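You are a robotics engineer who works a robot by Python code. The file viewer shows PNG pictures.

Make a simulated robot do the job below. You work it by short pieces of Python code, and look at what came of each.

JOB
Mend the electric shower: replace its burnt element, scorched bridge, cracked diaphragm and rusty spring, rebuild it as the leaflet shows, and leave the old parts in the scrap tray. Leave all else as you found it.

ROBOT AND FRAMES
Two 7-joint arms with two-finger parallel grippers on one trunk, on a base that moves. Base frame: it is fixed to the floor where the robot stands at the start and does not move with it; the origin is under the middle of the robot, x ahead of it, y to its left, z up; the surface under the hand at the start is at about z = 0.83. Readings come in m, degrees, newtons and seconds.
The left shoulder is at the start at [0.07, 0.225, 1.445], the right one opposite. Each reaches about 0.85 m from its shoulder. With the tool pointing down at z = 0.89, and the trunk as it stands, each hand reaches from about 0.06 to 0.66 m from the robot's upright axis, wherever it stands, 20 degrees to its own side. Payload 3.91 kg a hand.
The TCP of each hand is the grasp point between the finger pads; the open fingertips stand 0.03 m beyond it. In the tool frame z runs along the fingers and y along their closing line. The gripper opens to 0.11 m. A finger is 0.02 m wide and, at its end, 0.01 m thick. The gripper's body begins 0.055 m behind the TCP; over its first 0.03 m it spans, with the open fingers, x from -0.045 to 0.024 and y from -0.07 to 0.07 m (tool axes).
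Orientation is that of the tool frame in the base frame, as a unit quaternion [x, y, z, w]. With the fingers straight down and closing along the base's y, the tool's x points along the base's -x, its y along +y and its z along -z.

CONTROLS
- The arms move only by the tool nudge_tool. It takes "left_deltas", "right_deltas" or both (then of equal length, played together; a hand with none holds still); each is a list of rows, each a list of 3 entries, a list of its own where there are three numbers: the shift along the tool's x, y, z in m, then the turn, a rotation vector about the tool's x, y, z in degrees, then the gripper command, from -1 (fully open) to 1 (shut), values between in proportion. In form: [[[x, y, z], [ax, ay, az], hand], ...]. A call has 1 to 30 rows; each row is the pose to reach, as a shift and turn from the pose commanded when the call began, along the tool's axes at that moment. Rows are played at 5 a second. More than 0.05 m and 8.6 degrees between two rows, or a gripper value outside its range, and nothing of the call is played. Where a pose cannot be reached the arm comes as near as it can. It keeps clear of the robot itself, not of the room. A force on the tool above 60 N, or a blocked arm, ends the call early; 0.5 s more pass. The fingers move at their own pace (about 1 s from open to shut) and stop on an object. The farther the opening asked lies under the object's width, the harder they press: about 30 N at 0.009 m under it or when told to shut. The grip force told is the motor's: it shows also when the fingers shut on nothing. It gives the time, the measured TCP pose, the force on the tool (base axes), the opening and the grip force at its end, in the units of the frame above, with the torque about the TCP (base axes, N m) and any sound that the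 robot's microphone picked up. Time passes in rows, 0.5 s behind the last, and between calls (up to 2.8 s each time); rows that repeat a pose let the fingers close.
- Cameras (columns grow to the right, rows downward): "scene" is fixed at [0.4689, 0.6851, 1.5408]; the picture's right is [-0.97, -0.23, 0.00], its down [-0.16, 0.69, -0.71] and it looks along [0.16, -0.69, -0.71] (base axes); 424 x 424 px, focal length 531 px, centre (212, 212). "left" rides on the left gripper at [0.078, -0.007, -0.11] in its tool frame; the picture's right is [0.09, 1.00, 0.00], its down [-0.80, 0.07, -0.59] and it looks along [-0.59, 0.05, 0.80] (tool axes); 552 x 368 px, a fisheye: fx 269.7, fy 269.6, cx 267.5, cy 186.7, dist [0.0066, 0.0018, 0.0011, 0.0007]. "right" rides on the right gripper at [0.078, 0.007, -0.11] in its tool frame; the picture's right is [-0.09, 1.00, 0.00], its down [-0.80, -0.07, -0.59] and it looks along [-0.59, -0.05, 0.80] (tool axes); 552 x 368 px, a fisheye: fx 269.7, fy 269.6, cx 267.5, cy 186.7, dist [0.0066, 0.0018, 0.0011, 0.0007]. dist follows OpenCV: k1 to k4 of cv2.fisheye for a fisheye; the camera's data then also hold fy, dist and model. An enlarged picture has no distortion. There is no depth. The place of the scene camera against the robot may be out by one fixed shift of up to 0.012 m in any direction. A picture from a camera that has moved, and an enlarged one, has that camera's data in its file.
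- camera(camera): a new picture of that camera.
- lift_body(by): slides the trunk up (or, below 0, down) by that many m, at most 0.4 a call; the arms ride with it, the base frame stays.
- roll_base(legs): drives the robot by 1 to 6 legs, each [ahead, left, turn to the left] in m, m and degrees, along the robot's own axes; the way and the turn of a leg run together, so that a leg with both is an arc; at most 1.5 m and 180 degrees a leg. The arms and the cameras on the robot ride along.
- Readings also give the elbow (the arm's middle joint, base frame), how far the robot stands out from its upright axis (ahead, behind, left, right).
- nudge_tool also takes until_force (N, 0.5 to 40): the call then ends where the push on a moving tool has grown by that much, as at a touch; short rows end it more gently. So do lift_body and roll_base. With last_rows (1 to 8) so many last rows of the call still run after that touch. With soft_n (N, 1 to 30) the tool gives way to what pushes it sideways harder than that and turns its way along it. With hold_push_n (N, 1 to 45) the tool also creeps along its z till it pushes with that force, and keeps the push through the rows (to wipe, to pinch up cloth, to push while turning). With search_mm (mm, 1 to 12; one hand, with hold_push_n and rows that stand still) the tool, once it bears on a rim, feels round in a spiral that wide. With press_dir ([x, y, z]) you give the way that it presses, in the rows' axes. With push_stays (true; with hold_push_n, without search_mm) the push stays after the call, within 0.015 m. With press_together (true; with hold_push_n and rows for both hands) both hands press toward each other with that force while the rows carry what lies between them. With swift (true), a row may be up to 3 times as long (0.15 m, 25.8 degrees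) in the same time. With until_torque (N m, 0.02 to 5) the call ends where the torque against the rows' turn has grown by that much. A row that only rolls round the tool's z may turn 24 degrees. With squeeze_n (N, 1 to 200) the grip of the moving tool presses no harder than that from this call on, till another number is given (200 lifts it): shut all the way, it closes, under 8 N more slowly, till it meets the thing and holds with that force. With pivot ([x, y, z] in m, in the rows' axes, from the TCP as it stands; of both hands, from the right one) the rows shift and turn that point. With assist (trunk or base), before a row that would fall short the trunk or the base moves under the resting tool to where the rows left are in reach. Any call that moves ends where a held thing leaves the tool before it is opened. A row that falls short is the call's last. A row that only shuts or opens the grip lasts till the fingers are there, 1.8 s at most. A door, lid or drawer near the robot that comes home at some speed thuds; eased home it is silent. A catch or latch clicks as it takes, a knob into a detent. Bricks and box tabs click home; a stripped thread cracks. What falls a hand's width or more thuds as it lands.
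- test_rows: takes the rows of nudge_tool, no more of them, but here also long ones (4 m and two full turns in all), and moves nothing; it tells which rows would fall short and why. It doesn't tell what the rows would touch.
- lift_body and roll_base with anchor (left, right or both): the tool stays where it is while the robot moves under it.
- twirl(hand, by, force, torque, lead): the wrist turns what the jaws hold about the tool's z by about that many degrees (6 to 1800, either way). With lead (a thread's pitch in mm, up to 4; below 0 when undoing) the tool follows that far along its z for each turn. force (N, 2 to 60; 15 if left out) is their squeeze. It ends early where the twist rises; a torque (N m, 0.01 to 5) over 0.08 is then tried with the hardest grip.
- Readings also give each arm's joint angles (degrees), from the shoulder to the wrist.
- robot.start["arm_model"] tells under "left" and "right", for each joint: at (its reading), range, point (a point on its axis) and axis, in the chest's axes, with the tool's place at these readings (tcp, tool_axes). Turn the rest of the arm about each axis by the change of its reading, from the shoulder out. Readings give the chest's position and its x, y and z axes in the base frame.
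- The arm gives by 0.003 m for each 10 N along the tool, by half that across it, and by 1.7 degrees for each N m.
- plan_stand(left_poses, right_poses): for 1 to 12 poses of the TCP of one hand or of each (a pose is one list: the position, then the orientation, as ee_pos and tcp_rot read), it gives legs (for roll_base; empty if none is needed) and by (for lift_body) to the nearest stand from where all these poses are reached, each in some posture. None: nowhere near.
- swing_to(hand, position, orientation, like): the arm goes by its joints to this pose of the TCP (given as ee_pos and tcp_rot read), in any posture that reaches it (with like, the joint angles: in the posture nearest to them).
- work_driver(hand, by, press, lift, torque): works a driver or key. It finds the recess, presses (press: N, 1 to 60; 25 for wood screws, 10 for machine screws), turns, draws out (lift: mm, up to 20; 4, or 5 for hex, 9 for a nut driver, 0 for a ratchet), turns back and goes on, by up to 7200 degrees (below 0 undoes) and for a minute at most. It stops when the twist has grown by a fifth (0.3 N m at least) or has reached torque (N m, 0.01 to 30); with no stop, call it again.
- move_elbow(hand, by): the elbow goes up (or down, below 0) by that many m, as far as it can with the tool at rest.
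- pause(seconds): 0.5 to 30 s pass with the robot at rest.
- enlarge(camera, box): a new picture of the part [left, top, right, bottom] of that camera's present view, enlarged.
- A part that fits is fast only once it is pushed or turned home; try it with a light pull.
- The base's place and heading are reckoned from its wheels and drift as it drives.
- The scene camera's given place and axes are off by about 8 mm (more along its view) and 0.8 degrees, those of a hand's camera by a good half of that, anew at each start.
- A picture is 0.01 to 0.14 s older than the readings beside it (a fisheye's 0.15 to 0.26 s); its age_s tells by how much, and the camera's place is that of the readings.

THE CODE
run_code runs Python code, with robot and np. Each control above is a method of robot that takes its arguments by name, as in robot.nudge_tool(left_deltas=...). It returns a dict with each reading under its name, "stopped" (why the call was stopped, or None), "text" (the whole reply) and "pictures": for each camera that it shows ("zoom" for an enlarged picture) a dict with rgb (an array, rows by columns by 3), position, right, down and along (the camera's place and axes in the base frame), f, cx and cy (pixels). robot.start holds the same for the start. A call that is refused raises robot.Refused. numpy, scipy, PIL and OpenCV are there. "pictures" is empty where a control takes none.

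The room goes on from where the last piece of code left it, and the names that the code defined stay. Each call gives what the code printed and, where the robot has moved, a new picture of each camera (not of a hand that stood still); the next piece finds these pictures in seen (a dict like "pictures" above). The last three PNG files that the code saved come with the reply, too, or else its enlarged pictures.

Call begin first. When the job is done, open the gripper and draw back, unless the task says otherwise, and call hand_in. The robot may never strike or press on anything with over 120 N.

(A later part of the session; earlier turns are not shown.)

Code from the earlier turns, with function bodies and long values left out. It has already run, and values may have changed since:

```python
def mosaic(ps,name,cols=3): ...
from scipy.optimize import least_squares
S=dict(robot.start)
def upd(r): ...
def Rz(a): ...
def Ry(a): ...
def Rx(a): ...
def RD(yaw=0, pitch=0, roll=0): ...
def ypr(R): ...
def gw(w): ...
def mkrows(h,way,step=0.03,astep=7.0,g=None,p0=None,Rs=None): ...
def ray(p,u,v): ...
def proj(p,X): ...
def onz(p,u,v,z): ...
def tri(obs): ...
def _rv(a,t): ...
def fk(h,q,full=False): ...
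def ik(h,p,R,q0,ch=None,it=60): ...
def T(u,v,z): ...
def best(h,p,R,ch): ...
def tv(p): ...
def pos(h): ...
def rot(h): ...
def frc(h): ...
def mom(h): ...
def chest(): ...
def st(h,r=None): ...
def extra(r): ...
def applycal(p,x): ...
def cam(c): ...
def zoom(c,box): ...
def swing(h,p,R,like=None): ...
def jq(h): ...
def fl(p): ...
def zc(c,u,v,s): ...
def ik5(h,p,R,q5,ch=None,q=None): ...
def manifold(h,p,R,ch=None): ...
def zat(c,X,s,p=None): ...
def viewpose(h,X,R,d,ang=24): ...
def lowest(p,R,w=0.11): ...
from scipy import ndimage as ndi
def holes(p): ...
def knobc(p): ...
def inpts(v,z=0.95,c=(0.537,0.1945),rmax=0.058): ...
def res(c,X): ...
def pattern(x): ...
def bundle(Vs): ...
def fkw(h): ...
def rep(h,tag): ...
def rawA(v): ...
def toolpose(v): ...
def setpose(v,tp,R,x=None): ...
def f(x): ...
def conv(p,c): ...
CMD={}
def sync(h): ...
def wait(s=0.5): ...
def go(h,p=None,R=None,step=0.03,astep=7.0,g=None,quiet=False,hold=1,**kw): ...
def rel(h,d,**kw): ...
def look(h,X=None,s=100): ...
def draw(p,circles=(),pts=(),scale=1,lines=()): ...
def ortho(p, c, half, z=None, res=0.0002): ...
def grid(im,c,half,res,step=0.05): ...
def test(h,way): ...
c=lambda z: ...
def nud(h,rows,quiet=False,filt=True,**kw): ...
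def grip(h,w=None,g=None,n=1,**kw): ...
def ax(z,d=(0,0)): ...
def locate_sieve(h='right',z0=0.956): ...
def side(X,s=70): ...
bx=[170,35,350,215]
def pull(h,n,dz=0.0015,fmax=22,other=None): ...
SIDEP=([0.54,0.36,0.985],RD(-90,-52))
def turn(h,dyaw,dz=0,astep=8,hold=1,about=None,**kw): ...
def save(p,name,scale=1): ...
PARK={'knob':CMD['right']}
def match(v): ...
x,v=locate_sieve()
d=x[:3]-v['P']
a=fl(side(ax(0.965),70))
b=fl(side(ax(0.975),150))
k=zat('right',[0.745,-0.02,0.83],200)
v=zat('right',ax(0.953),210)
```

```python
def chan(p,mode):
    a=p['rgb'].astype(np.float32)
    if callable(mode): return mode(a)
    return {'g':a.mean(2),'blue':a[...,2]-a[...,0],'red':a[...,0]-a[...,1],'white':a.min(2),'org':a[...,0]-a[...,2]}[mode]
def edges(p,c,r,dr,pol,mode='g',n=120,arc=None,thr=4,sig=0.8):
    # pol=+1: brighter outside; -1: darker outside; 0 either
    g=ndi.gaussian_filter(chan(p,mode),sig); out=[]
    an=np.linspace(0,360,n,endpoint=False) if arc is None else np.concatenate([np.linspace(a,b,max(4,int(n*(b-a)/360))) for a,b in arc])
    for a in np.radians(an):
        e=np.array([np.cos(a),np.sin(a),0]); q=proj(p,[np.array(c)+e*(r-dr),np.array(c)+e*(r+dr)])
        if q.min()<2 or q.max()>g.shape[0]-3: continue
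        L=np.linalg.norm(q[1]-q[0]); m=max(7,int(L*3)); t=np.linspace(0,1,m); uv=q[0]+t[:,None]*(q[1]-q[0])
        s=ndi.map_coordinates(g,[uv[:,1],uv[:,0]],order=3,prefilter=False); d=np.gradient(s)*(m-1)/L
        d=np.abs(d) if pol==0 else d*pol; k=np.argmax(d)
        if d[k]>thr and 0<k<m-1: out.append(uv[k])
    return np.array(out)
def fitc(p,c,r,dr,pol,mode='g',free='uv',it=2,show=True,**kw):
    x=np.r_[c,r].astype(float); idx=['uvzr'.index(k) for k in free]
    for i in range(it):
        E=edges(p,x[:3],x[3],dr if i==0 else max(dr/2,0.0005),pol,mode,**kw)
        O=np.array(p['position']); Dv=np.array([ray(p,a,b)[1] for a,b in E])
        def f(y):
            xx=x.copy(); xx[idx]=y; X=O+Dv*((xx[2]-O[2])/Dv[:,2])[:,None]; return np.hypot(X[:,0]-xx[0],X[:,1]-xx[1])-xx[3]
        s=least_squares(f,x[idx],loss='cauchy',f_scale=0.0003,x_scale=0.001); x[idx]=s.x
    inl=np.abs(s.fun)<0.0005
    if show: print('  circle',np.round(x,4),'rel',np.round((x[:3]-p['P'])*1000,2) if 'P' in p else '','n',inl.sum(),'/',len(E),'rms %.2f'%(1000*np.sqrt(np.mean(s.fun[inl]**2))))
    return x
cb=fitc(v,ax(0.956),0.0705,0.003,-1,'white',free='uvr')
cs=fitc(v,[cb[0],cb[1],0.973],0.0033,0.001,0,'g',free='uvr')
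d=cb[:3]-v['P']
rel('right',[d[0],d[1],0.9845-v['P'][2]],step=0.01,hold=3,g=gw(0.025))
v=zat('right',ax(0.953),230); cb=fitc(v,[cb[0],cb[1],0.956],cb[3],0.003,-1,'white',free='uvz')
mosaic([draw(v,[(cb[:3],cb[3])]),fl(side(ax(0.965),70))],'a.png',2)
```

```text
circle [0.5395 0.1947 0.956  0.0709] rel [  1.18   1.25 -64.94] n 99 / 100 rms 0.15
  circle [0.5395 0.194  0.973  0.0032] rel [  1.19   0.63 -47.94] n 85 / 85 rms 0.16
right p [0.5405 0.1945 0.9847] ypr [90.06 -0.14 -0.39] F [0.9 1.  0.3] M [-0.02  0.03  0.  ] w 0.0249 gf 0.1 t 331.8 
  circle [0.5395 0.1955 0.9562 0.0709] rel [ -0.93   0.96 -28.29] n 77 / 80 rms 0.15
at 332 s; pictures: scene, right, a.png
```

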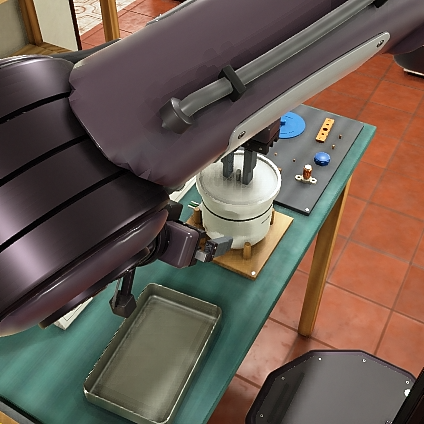

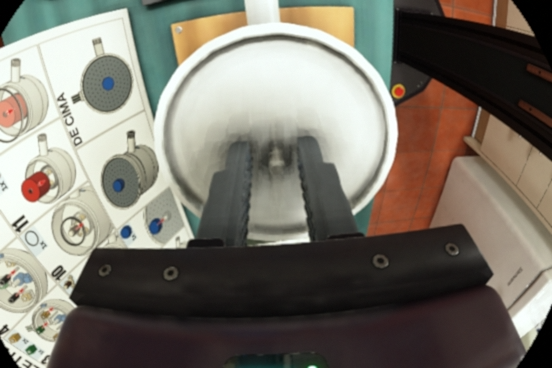

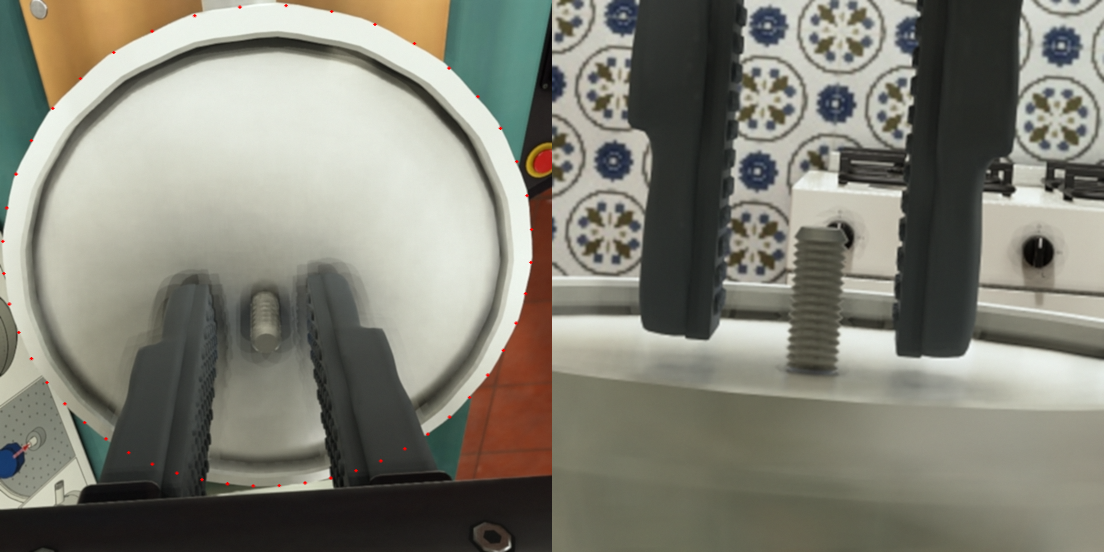

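```python
d=cb[:3]-v['P']; AX=cb[:2].copy()
rel('right',[d[0],d[1],-0.002],hold=3)
grip('right',g=1,n=3,squeeze_n=30); wait(0.5); st('right')
a=zoom('left',bx)
pull('right',4,fmax=7)
b=zoom('left',bx)
def ana(a,b,name='a.png',s=2):
    ga=fl(a).mean(2); gb=fl(b).mean(2); save(np.stack([gb,ga,ga],2).astype(np.uint8),name,s)
ana(a,b)
```

```text
right p [0.5385 0.1958 0.9833] ypr [90.31 -0.04 -0.32] F [-1.1 -0.2  0.7] M [-0.03 -0.01  0.01] w 0.0249 gf 0.1 t 332.7 
right p [0.5383 0.1955 0.9831] ypr [90.31  0.14 -0.18] F [-0.8 -0.   0.3] M [-0.01  0.02 -0.01] w 0.0065 gf 29.7 t 334.1 
right p [0.5383 0.1955 0.9831] ypr [90.31  0.14 -0.18] F [-0.8  0.1 -0.1] M [ 0.02  0.03 -0.01] w 0.0065 gf 30.4 t 334.6 
0 z 0.9831 F [ 0.4  0.8 -4.2] M [ 0.01  0.08 -0.01] w 0.0065 
1 z 0.9836 F [-0.   0.1 -4.5] M [-0.   -0.02  0.01] w 0.0065 
2 z 0.9847 F [-0.2 -0.6 -5.6] M [ 0.02 -0.    0.02] w 0.0065 
3 z 0.9894 F [ 0.3  0.3 -5.2] M [0.02 0.01 0.01] w 0.0065
at 338 s; pictures: scene, right, a.png
```

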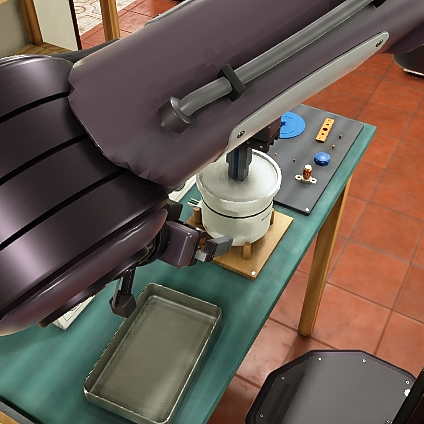

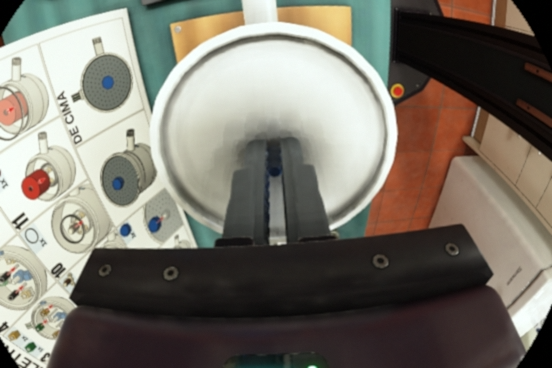

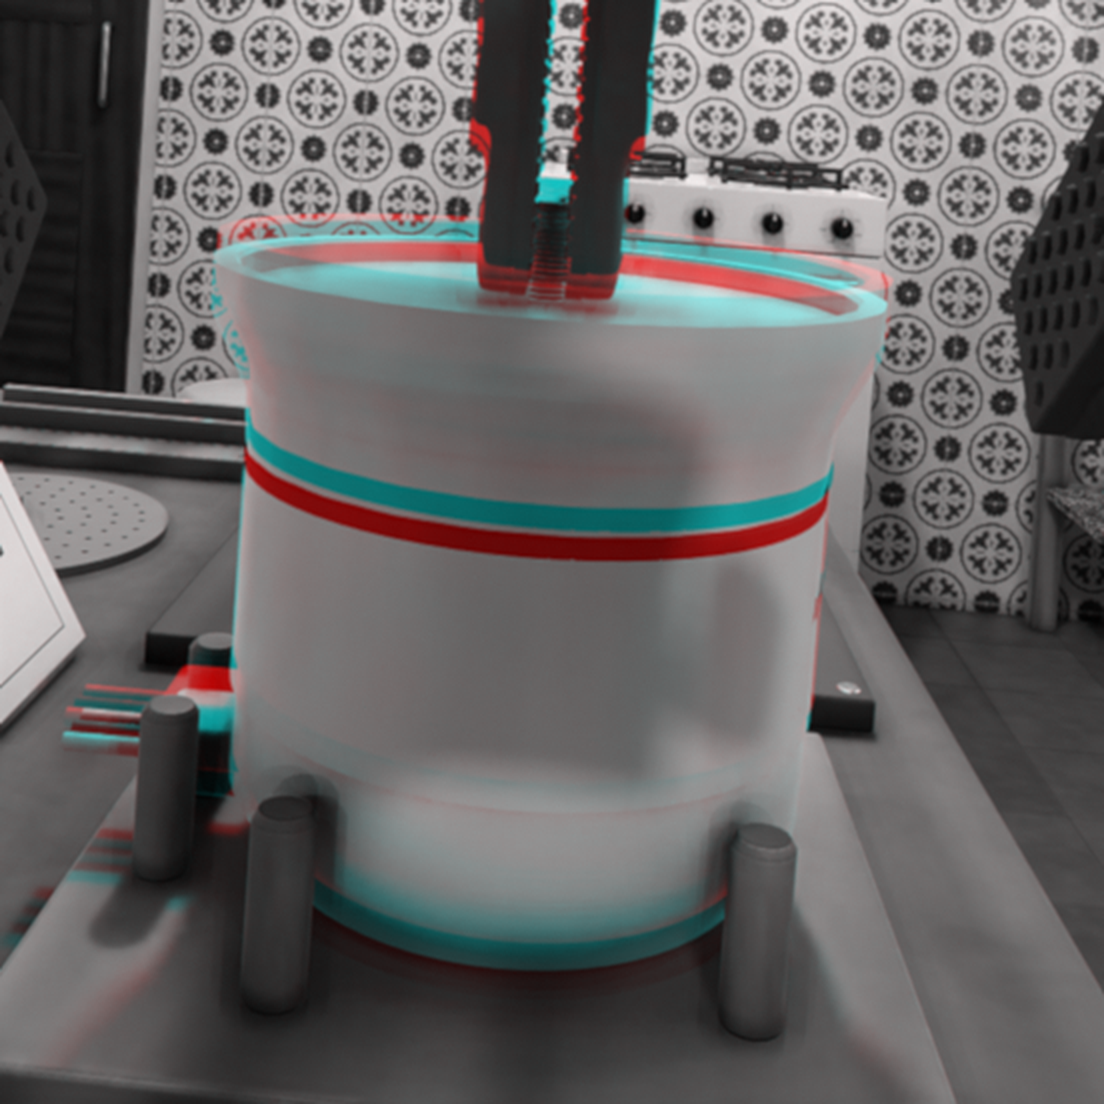

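```python
rel('right',[0,0,-0.006],step=0.002,hold=2)
def rimphase(v,c,r=0.0709,n=24):
    E=edges(v,c,r,0.002,-1,'white',n=720); X=np.array([onz(v,a,b,c[2]) for a,b in E])
    rr=np.hypot(X[:,0]-c[0],X[:,1]-c[1])-r; an=np.arctan2(X[:,1]-c[1],X[:,0]-c[0]); m=abs(rr)<0.0007
    sp=[abs(np.mean(rr[m]*np.exp(1j*k*an[m])))*1000 for k in range(10,40)]
    zc_=np.mean(rr[m]*np.exp(1j*n*an[m])); return 10+int(np.argmax(sp)),round(np.degrees(np.angle(zc_))/n,2),round(abs(zc_)*1000,3)
def bowl(z=0.956,c=None):
    c=AX if c is None else c
    v=zat('right',[c[0],c[1],z-0.003],230); cb=fitc(v,[c[0],c[1],z],0.0709,0.003,-1,'white',free='uvz'); print('  phase',rimphase(v,cb[:3])); return cb,v
cb,v=bowl(); a=zoom('left',bx)
for i in range(5):
    r=turn('right',2.5,astep=1.25,hold=2); cb,v=bowl()
    if abs(mom('right')[2])>0.3: break
b=zoom('left',bx); ana(a,b)
```

```text
right p [0.5388 0.1955 0.9825] ypr [90.06 -0.18 -0.14] F [-0.  -0.2 -4.4] M [ 0.02 -0.02  0.01] w 0.0065 gf 30.1 t 338.6 
  circle [0.5398 0.1955 0.9567 0.0709] rel [  0.37   0.58 -25.72] n 68 / 75 rms 0.14
  phase (24, np.float64(-6.59), np.float64(0.086))
right p [0.539  0.1956 0.9827] ypr [92.51  0.25  0.05] F [ 0.6  0.4 -4.3] M [-0.05 -0.1  -0.04] w 0.0065 gf 29.9 t 339.9 
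  circle [0.5394 0.1952 0.9564 0.0709] rel [  0.24   0.25 -25.97] n 70 / 76 rms 0.16
  phase (24, np.float64(-4.86), np.float64(0.077))
right p [0.5384 0.1956 0.9827] ypr [94.72  0.13 -0.34] F [ 0.9  0.1 -1.2] M [-0.03  0.01 -0.05] w 0.0065 gf 30.2 t 340.8 
  circle [0.5397 0.1955 0.9565 0.0709] rel [  0.47   0.33 -25.95] n 73 / 82 rms 0.16
  phase (24, np.float64(-5.13), np.float64(0.075))
right p [0.5387 0.1959 0.9827] ypr [97.4   0.15 -0.17] F [-0.4 -1.2 -1.1] M [-0.06  0.02 -0.04] w 0.0064 gf 29.9 t 341.7 
  circle [0.5398 0.1957 0.9571 0.0709] rel [  0.39   0.18 -25.91] n 74 / 83 rms 0.16
  phase (24, np.float64(-5.78), np.float64(0.078))
right p [0.5388 0.196  0.9827] ypr [99.84  0.25  0.07] F [ 0.5 -0.1 -4.5] M [-0.03 -0.03 -0.03] w 0.0064 gf 30.2 t 342.6 
  circle [0.5391 0.1954 0.9573 0.0709] rel [  0.2    0.11 -26.02] n 76 / 78 rms 0.16
  phase (24, np.float64(-5.55), np.float64(0.082))
right p [0.5393 0.1945 0.9828] ypr [102.51   0.24  -0.09] F [ 0.8 -1.2 -1.1] M [-0.05  0.03 -0.07] w 0.0065 gf 30.5 t 343.5 
  circle [0.5395 0.1949 0.9567 0.0709] rel [  0.28  -0.03 -26.08] n 74 / 75 rms 0.18
  phase (24, np.float64(-5.51), np.float64(0.088))
at 344 s; pictures: scene, right, a.png
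```

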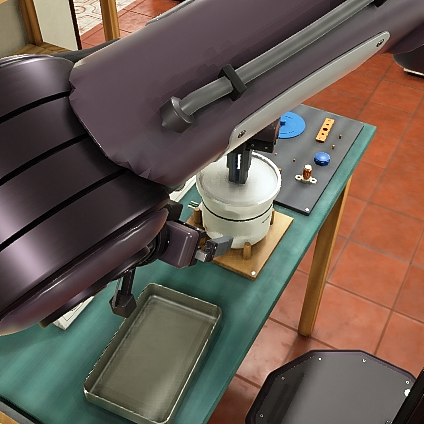

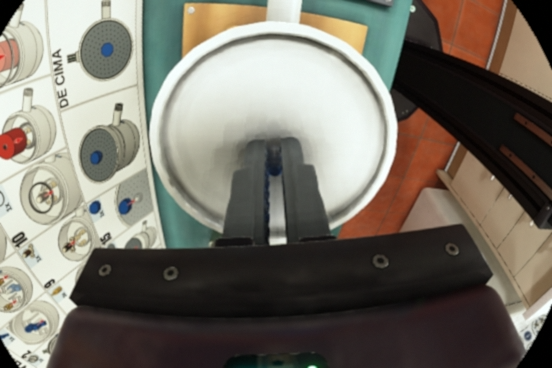

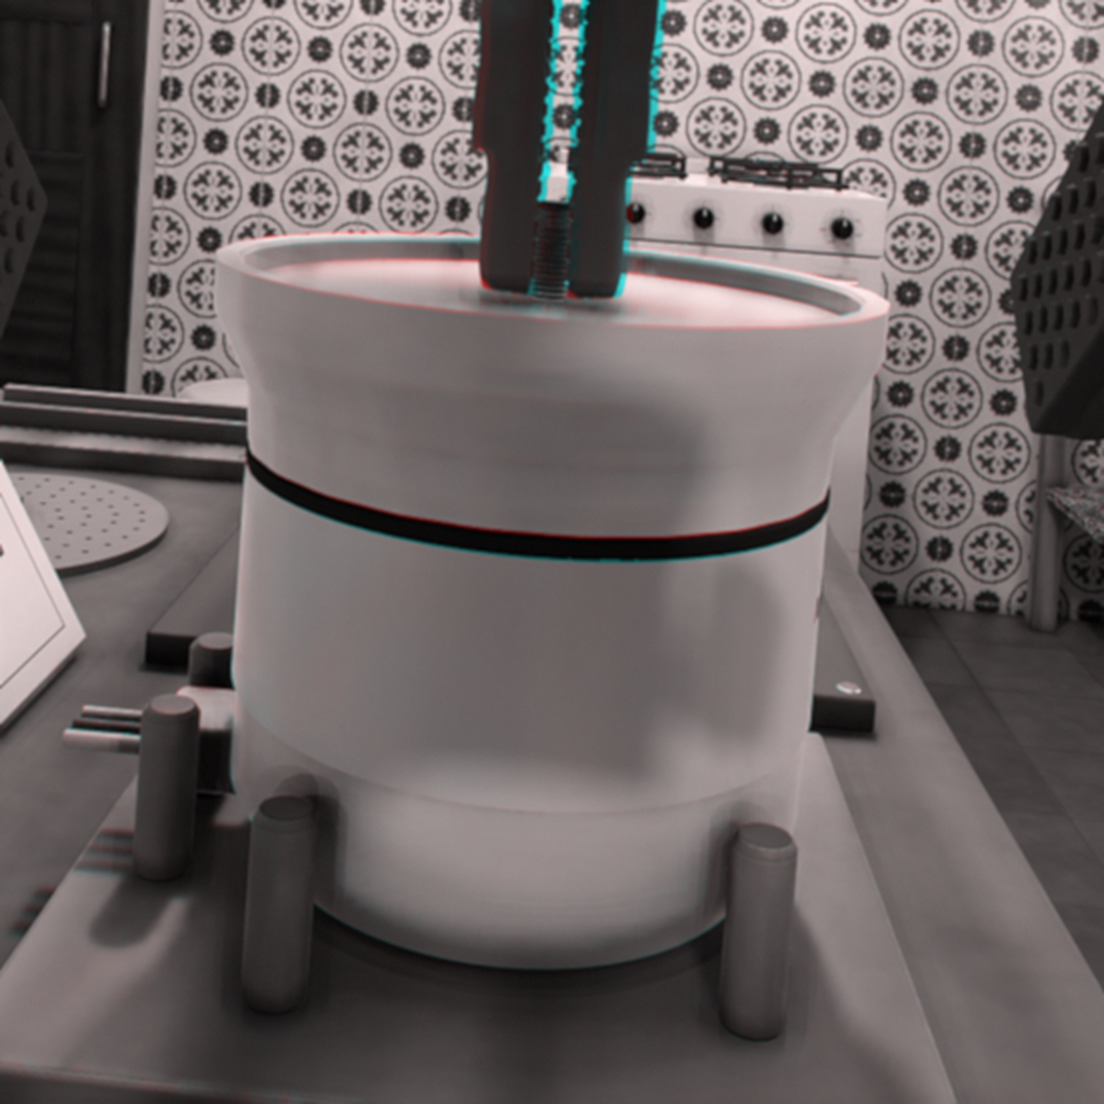

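```python
grip('right',w=0.02,n=3); go('right',None,RD(90),hold=3); cb,v=bowl(); d=cb[:3]-v['P']; AX=cb[:2].copy()
rel('right',[d[0],d[1],d[2]+0.026],hold=3); grip('right',g=1,n=3,squeeze_n=200)
RL=RD(-90,-50)
def lcorner(vv,z,R,u=None): # TCP that puts the upper fingertip corners at v,z
    return np.array([AX[0] if u is None else u,vv,z])-R@np.array([-0.01,0,0.029])
p1=lcorner(AX[1]+0.06,0.893,RL); print(p1)
test('left',[(p1+[0,0.03,0.02],RL),(p1,RL),(p1-[0,0.035,0],RL)])
go('left',p1+[0,0.03,0.02],RL,step=0.015,g=-1); go('left',p1,RL,step=0.01,hold=3); jq('left')
vl=zoom('left',[150,40,380,240])
save(fl(dict(rgb=draw(vl,[(ax(0.893),0.0615),(ax(0.917),0.0615),(ax(0.872),0.0615)],scale=2))),'a.png')
```

```text
right p [0.5394 0.1958 0.9878] ypr [102.51   0.32  -0.01] F [-0.5 -0.5  0.5] M [0.01 0.04 0.01] w 0.0205 gf 0.0 t 345.8 
right p [0.5382 0.1946 0.982 ] ypr [89.74  0.05  0.32] F [ 0.1 -0.1  0.2] M [-0.01 -0.   -0.04] w 0.0205 gf 0.2 t 347.6 
  circle [0.5388 0.1941 0.9546 0.0709] rel [  0.63  -0.31 -27.8 ] n 70 / 71 rms 0.16
  phase (24, np.float64(-5.95), np.float64(0.074))
right p [0.5381 0.1945 0.9806] ypr [89.74  0.05  0.32] F [0.1 0.2 1.5] M [-0.   -0.02  0.03] w 0.0203 gf 0.1 t 348.4 
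right p [0.5381 0.1968 0.9794] ypr [89.65  0.    0.  ] F [ 1.6 -0.2  2.1] M [-0.01 -0.04  0.01] w 0.0064 gf 30.0 t 349.8 
[0.5388 0.2827 0.904 ]
every row is in reach
left p [0.5393 0.3129 0.9262] ypr [-90.18 -50.2    0.04] F [ 0.4 -0.2  0.4] M [-0.    0.01  0.01] w 0.1096 gf 0.0 t 352.3 
left p [0.539  0.2843 0.9057] ypr [-90.3  -49.64   0.2 ] F [ 0.4 -0.5  0.8] M [0.02 0.01 0.01] w 0.1096 gf 0.0 t 353.8 
left q [53.7, 49.1, -117.5, 91.2, -5.6, 17.5, 34.0] elbow [0.438  0.6241 1.3147]
at 354 s; pictures: scene, right, left, a.png
```

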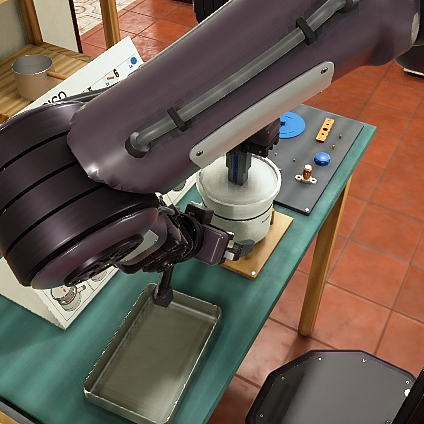

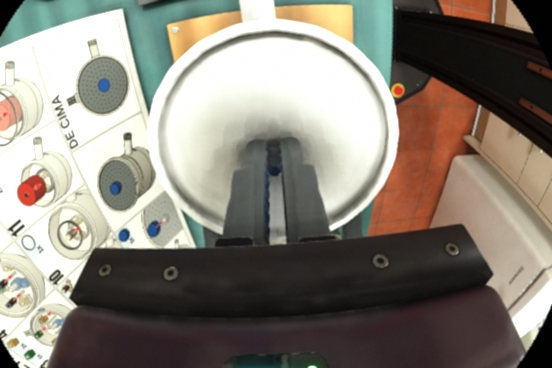

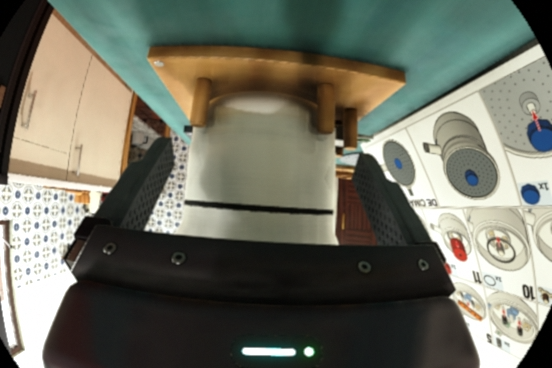

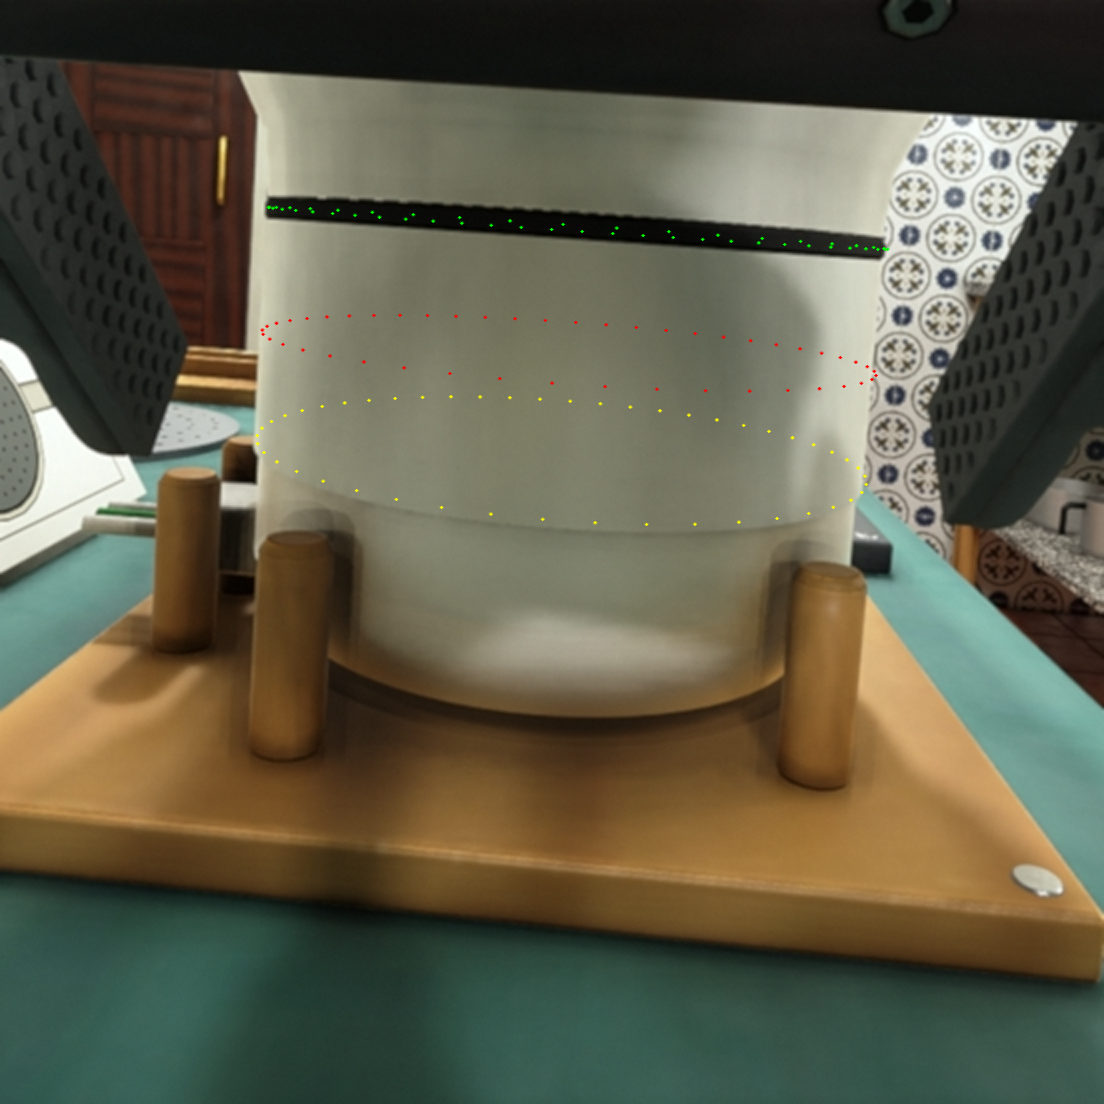

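```python
r=rel('left',[0,-0.038,0],step=0.0015,until_force=4); wait(0.5); st('left'); st('right')
print(CMD['left'][0]+RL@np.array([-0.01,0,0.029])-ax(0))
save(fl(zoom('left',[140,40,390,240])),'a.png',1.5)
```

```text
>> stopped in row 27 (left hand): the force on the tool changed by as much as was asked; the commanded pose now lies on the row's line, as far along as the tool got
left p [0.5397 0.248  0.9062] ypr [-89.81 -49.46   0.12] F [ 0.6 -0.7 -1.5] M [-0.    0.01  0.02] w 0.1101 gf 0.5 t 359.9 STOP stopped in row 27 (left hand): the force on the tool changed by as much as was asked; the commanded pose now lies on the row's line, as far along as the tool got
left p [0.5398 0.248  0.9062] ypr [-89.95 -49.62   0.03] F [-0.4  0.3 -0.7] M [0.01 0.   0.  ] w 0.1099 gf 0.4 t 360.4 
right p [0.538  0.1968 0.9794] ypr [89.65  0.    0.  ] F [0.4 0.  3.1] M [ 0.02 -0.06  0.02] w 0.0064 gf 29.9 t 360.4 
[0.0012 0.025  0.8944]
at 360 s; pictures: scene, left, a.png
```

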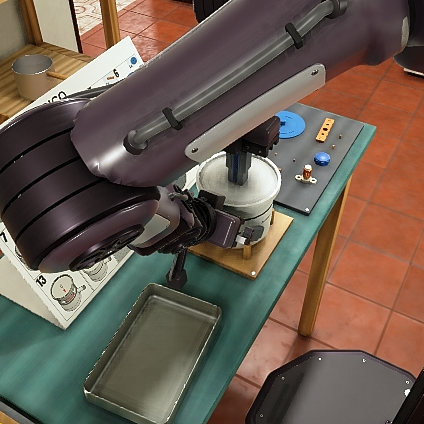

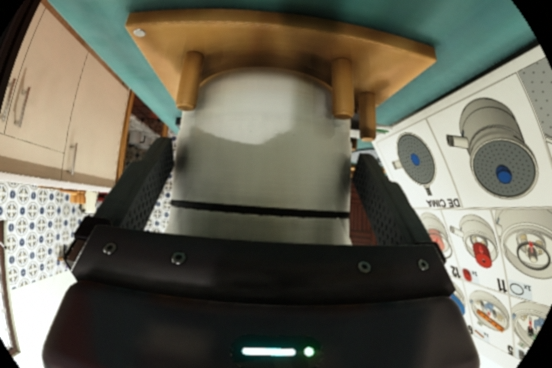

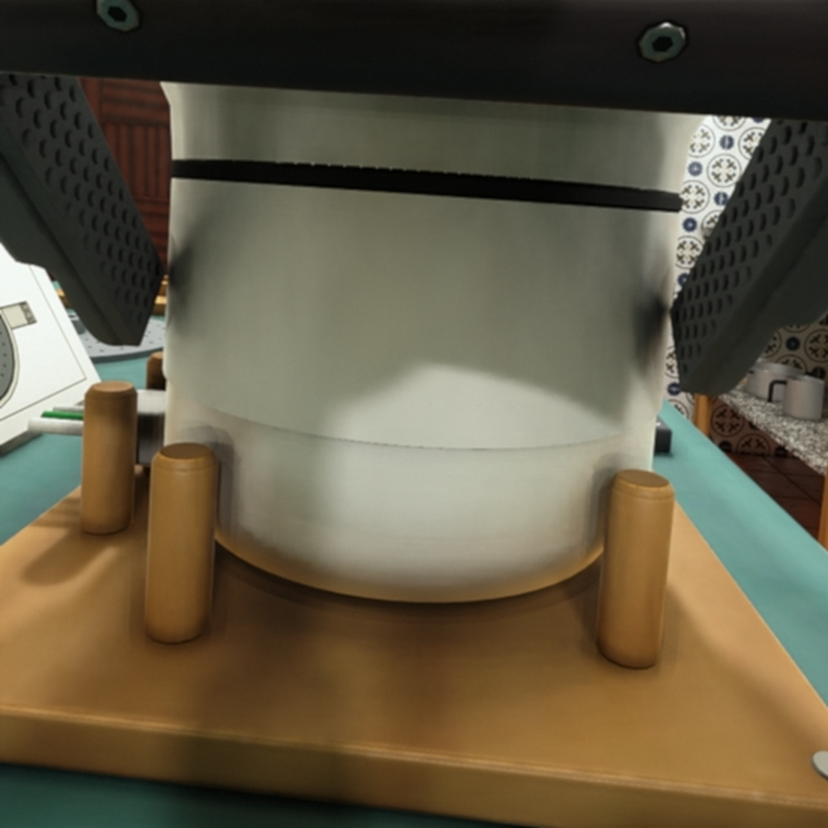

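```python
rel('left',[0,-0.0015,0],hold=2)
grip('left',g=gw(0.10),n=3,squeeze_n=25); wait(0.5); st('left'); st('right')
rel('left',[0,0,-0.002],hold=2)
bl=[140,40,390,240]; a=zoom('left',bl)
pull('right',8,fmax=20,other='left'); st('left')
b=zoom('left',bl); ana(a,b,s=1.6)
```

```text
left p [0.5392 0.2479 0.9062] ypr [-89.85 -49.36   0.04] F [-0.5  2.8 -2.9] M [0.11 0.   0.03] w 0.1101 gf 1.2 t 361.0 
left p [0.5386 0.2485 0.9062] ypr [-89.79 -49.13   0.52] F [-0.1  5.8  0.7] M [ 0.06 -0.03 -0.01] w 0.1074 gf 22.3 t 362.2 
left p [0.5385 0.2484 0.9062] ypr [-89.79 -49.13   0.52] F [-0.5  5.4 -0.2] M [0.11 0.02 0.03] w 0.1074 gf 22.0 t 362.7 
right p [0.5382 0.1964 0.9795] ypr [89.74 -0.09 -0.07] F [ 2.3 -2.3  0.6] M [ 0.02 -0.09 -0.08] w 0.0064 gf 30.0 t 362.7 
left p [0.5385 0.2486 0.906 ] ypr [-90.01 -49.4    0.39] F [-0.5  7.8  2.5] M [-0.03  0.03  0.05] w 0.1074 gf 22.5 t 363.4 
0 z 0.9809 F [ 3.8 -0.7 -7.9] M [ 0.1  -0.11 -0.01] w 0.0064 | other z 0.9061 F [-2.5  7.2  2.8]
1 z 0.9816 F [  2.   -1.8 -13.7] M [ 0.08 -0.07 -0.01] w 0.0064 | other z 0.9060 F [-2.4  7.7  4.2]
2 z 0.9826 F [  0.1  -2.4 -17. ] M [0.03 0.02 0.02] w 0.0064 | other z 0.9084 F [-1.4  8.5  7.5]
3 z 0.9832 F [ -0.   -1.7 -18.3] M [-0.01  0.03  0.03] w 0.0064 | other z 0.9095 F [-3.1  8.9  9.3]
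4 z 0.9839 F [  0.5  -2.4 -21.8] M [ 0.04 -0.04  0.04] w 0.0064 | other z 0.9088 F [-2.1  9.2 10.6]
left p [0.5393 0.2489 0.9088] ypr [-89.97 -50.08   0.19] F [-2.1  9.2 10.6] M [-0.17  0.1  -0.03] w 0.107 gf 21.2 t 366.9
at 367 s; pictures: scene, right, left, a.png
```

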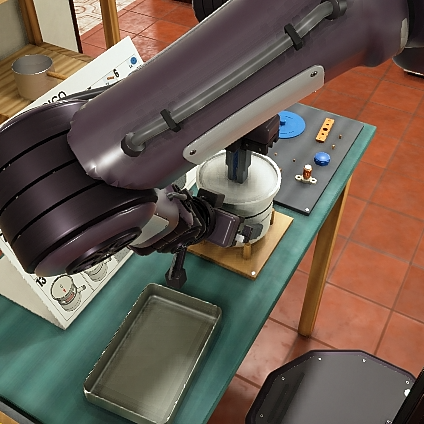

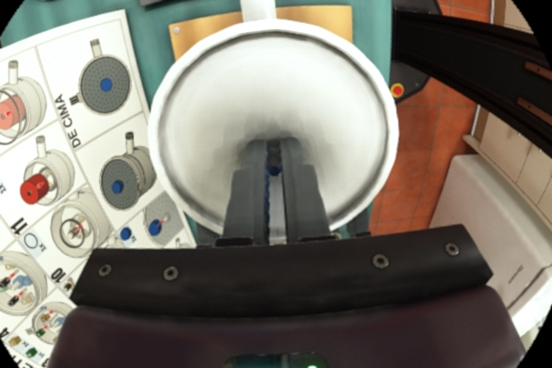

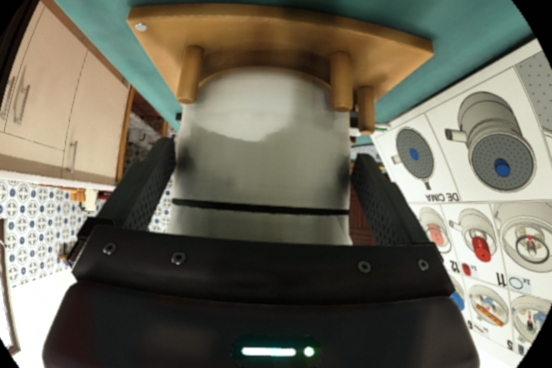

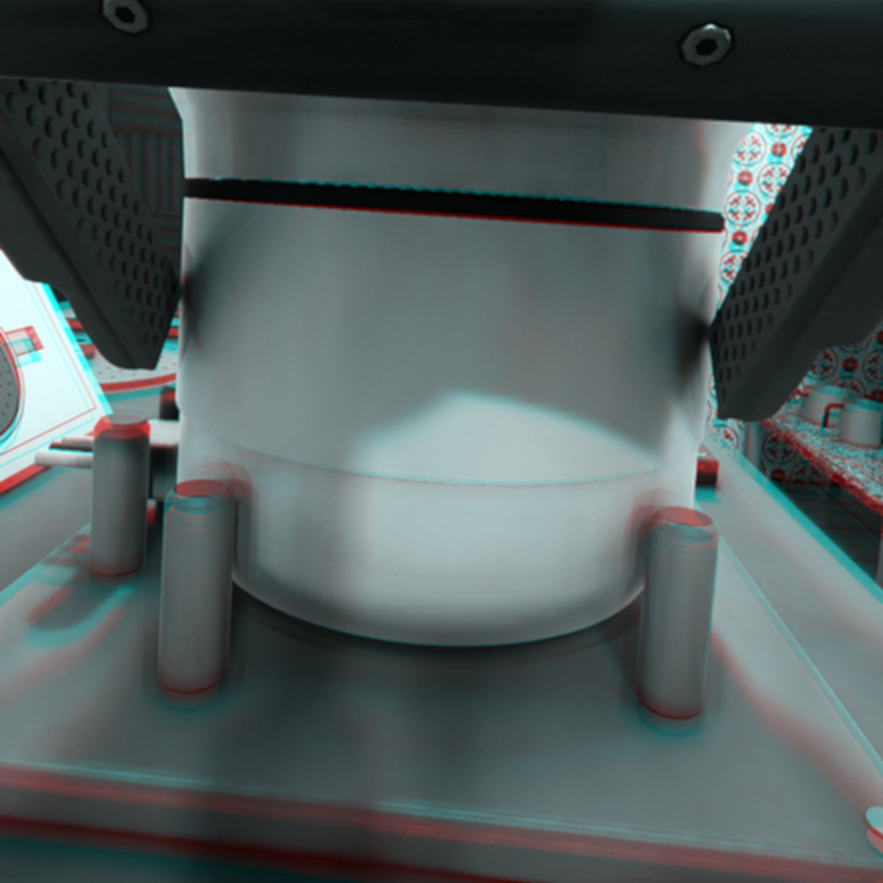

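```python
for i in range(5):
    rel('left',[0,0,-0.0012],hold=1,quiet=True)
    r=rel('right',[0,0,0.0008],hold=2,quiet=True); f=frc('right')
    print(i,'z %.4f'%pos('right')[2],np.round(f,1),S['right_grip_width'],'| left z %.4f'%pos('left')[2],np.round(frc('left'),1),S['left_grip_width'])
    if r['stopped'] or f[2]<-31 or f[2]>-15: break
b=zoom('left',bl); ana(a,b,s=1.6)
```

```text
0 z 0.9842 [  2.4  -2.9 -22.9] 0.0064 | left z 0.9073 [-3.4 11.9 12.2] 0.106
1 z 0.9843 [  0.6  -3.2 -24.2] 0.0064 | left z 0.9062 [-2.4 12.8 13.9] 0.106
2 z 0.9857 [  2.7  -1.1 -23. ] 0.0064 | left z 0.9057 [-3.4 12.7 15.5] 0.1054
3 z 0.9870 [  1.4   0.3 -22.2] 0.0064 | left z 0.9065 [-3.4 13.8 17.7] 0.1054
4 z 0.9883 [  2.   -0.5 -21.1] 0.0064 | left z 0.9066 [-3.8 14.8 19.2] 0.1057
at 373 s; pictures: scene, right, left, a.png
```

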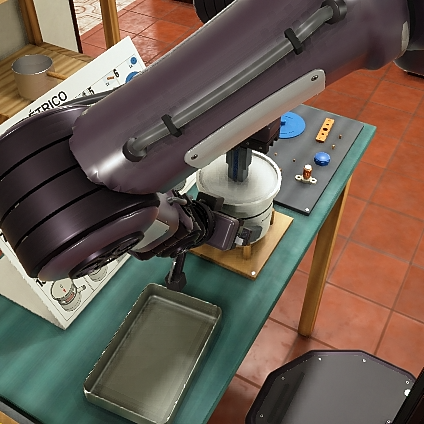

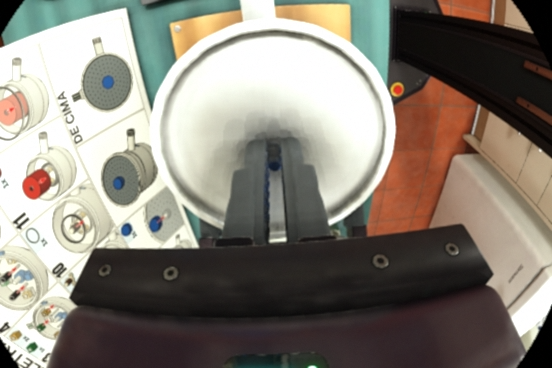

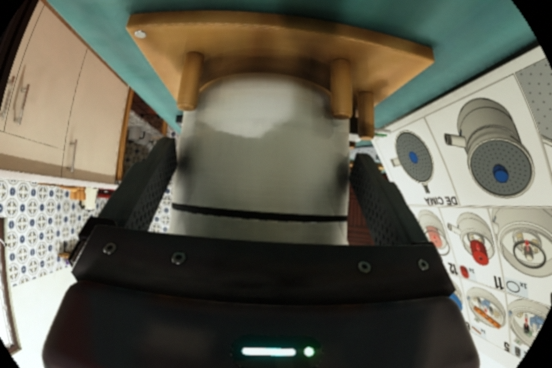

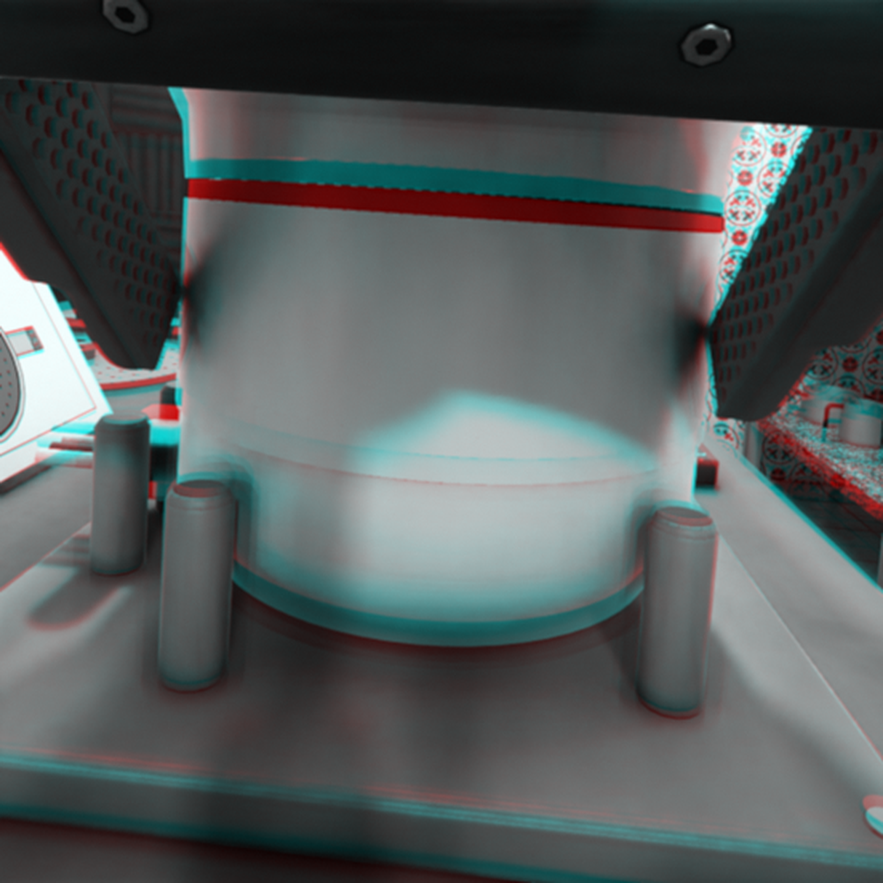

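```python
for i in range(8):
    if frc('left')[2]>3: rel('left',[0,0.0004,0.001],hold=1,quiet=True)
    if frc('right')[2]<-6: rel('right',[0,0,-0.0015],hold=1,quiet=True)
    print(np.round(pos('right'),4),np.round(frc('right'),1),np.round(frc('left'),1))
grip('left',g=-1,n=3,squeeze_n=200); rel('left',[0,0.02,0],step=0.004); st('right')
for i in range(6):
    if frc('right')[2]>0: break
    rel('right',[0,0,-0.001],hold=2)
grip('right',w=0.025,n=3)
go('left',p1+[0,0.04,0.03],RL,step=0.015); go('left',*SIDEP,hold=2)
rel('right',[0,0,0.02],step=0.01,hold=2); cb,v=bowl(); AX=cb[:2].copy()
mosaic([v,fl(zoom('left',bx))],'a.png',2)
```

```text
[0.5398 0.1959 0.9883] [  1.6   0.5 -15. ] [-3.8 12.  15.3]
[0.5398 0.196  0.9881] [  1.7  -0.6 -13.3] [-4.4 11.2 10.1]
[0.5398 0.196  0.988 ] [ 1.3  0.1 -5.8] [-2.1  9.4  6.3]
[0.5398 0.1958 0.9879] [ 0.5  0.5 -5.3] [-2.7  8.   5.4]
[0.5385 0.1973 0.9864] [ 0.6  0.5 -3.2] [-0.8  4.2  0.6]
[0.5385 0.1973 0.9864] [ 0.6  0.5 -3.2] [-0.8  4.2  0.6]
[0.5385 0.1973 0.9864] [ 0.6  0.5 -3.2] [-0.8  4.2  0.6]
[0.5385 0.1973 0.9864] [ 0.6  0.5 -3.2] [-0.8  4.2  0.6]
left p [0.5388 0.2501 0.909 ] ypr [-89.89 -49.39   0.51] F [-0.   0.7  0.3] M [ 0.06  0.04 -0.01] w 0.1101 gf 0.0 t 379.8 
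left p [0.54   0.2683 0.9033] ypr [-89.91 -49.44   0.35] F [-0.6 -0.2 -0.5] M [ 0.02 -0.    0.01] w 0.1101 gf 0.1 t 381.8 
right p [0.5394 0.1956 0.9872] ypr [89.74 -0.02 -0.16] F [ 1.   1.4 -4.8] M [ 0.09 -0.08  0.02] w 0.0064 gf 29.9 t 381.8 
right p [0.5391 0.1957 0.9852] ypr [89.58 -0.07  0.09] F [ 0.2  0.6 -5.1] M [ 0.06  0.02 -0.01] w 0.0064 gf 29.8 t 382.4 
right p [0.5391 0.1957 0.9852] ypr [89.58 -0.07  0.09] F [-0.2  1.  -5. ] M [ 0.07  0.   -0.02] w 0.0064 gf 29.7 t 383.1 
right p [0.5392 0.1952 0.9844] ypr [89.58 -0.07  0.09] F [ 2.  -0.5 -0.9] M [ 0.06 -0.04  0.01] w 0.0064 gf 30.1 t 383.8 
right p [0.5394 0.1948 0.9843] ypr [89.58 -0.16  0.02] F [1.7 0.3 1.8] M [ 0.08 -0.03  0.  ] w 0.0064 gf 30.0 t 384.5 
right p [0.5387 0.195  0.9857] ypr [89.58 -0.07  0.09] F [ 0.1  0.2 -0.1] M [-0.01 -0.02  0.01] w 0.0255 gf 0.1 t 385.7 
left p [0.5383 0.3227 0.9341] ypr [-90.18 -50.2    0.04] F [ 0.3  0.3 -0.8] M [-0.02  0.02  0.02] w 0.1101 gf 0.0 t 387.3 
left p [0.5391 0.3599 0.9869] ypr [-90.22 -51.79   0.29] F [ 0.6 -0.6  0.5] M [-0.02  0.02 -0.05] w 0.1101 gf 0.0 t 388.6 
right p [0.5394 0.1942 1.005 ] ypr [89.58 -0.14  0.18] F [-0.   0.5  0.1] M [0.01 0.   0.01] w 0.0255 gf 0.0 t 389.4 
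  circle [0.54   0.1943 0.9564 0.0709] rel [  0.12  -0.54 -48.42] n 100 / 100 rms 0.14
  phase (24, np.float64(-6.26), np.float64(0.087))
at 389 s; pictures: scene, right, left, a.png
```

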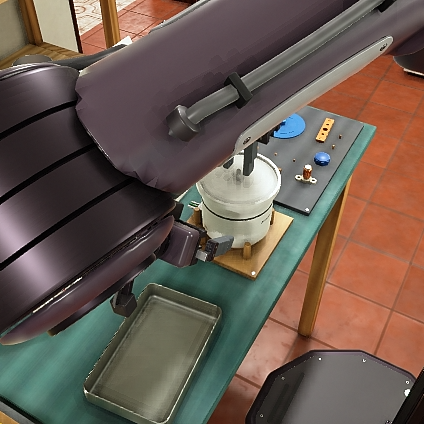

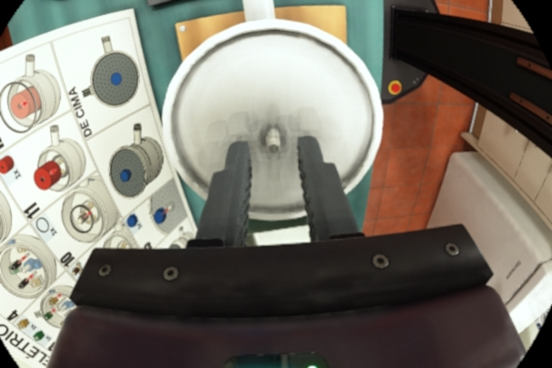

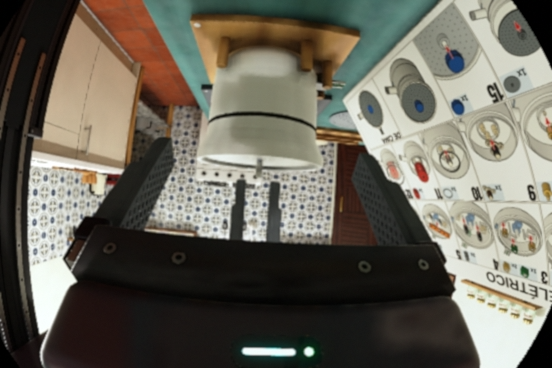

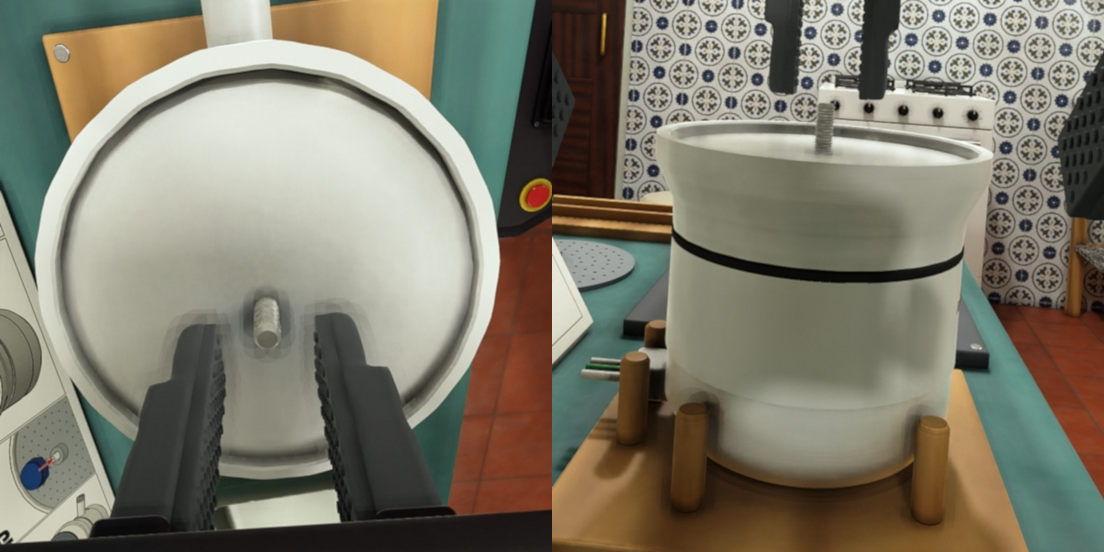

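```python
a=zat('right',ax(0.954,(0,0.064)),46); b=zat('right',ax(0.954,(0.0,-0.066)),46); c1=zat('right',ax(0.954,(0.066,0)),46)
cs=[(ax(0.9564),0.0709),(ax(0.9564),0.066),(ax(0.951),0.066)]
s1=side(ax(0.953,(0.058,-0.02)),46); s2=side(ax(0.953,(0.0,-0.06)),46); s3=side(ax(0.93,(-0.065,0)),60)
mosaic([draw(a,cs),draw(b,cs),draw(c1,cs),fl(s1),fl(s2),fl(s3)],'a.png')
```

```text
at 389 s; pictures: a.png
```

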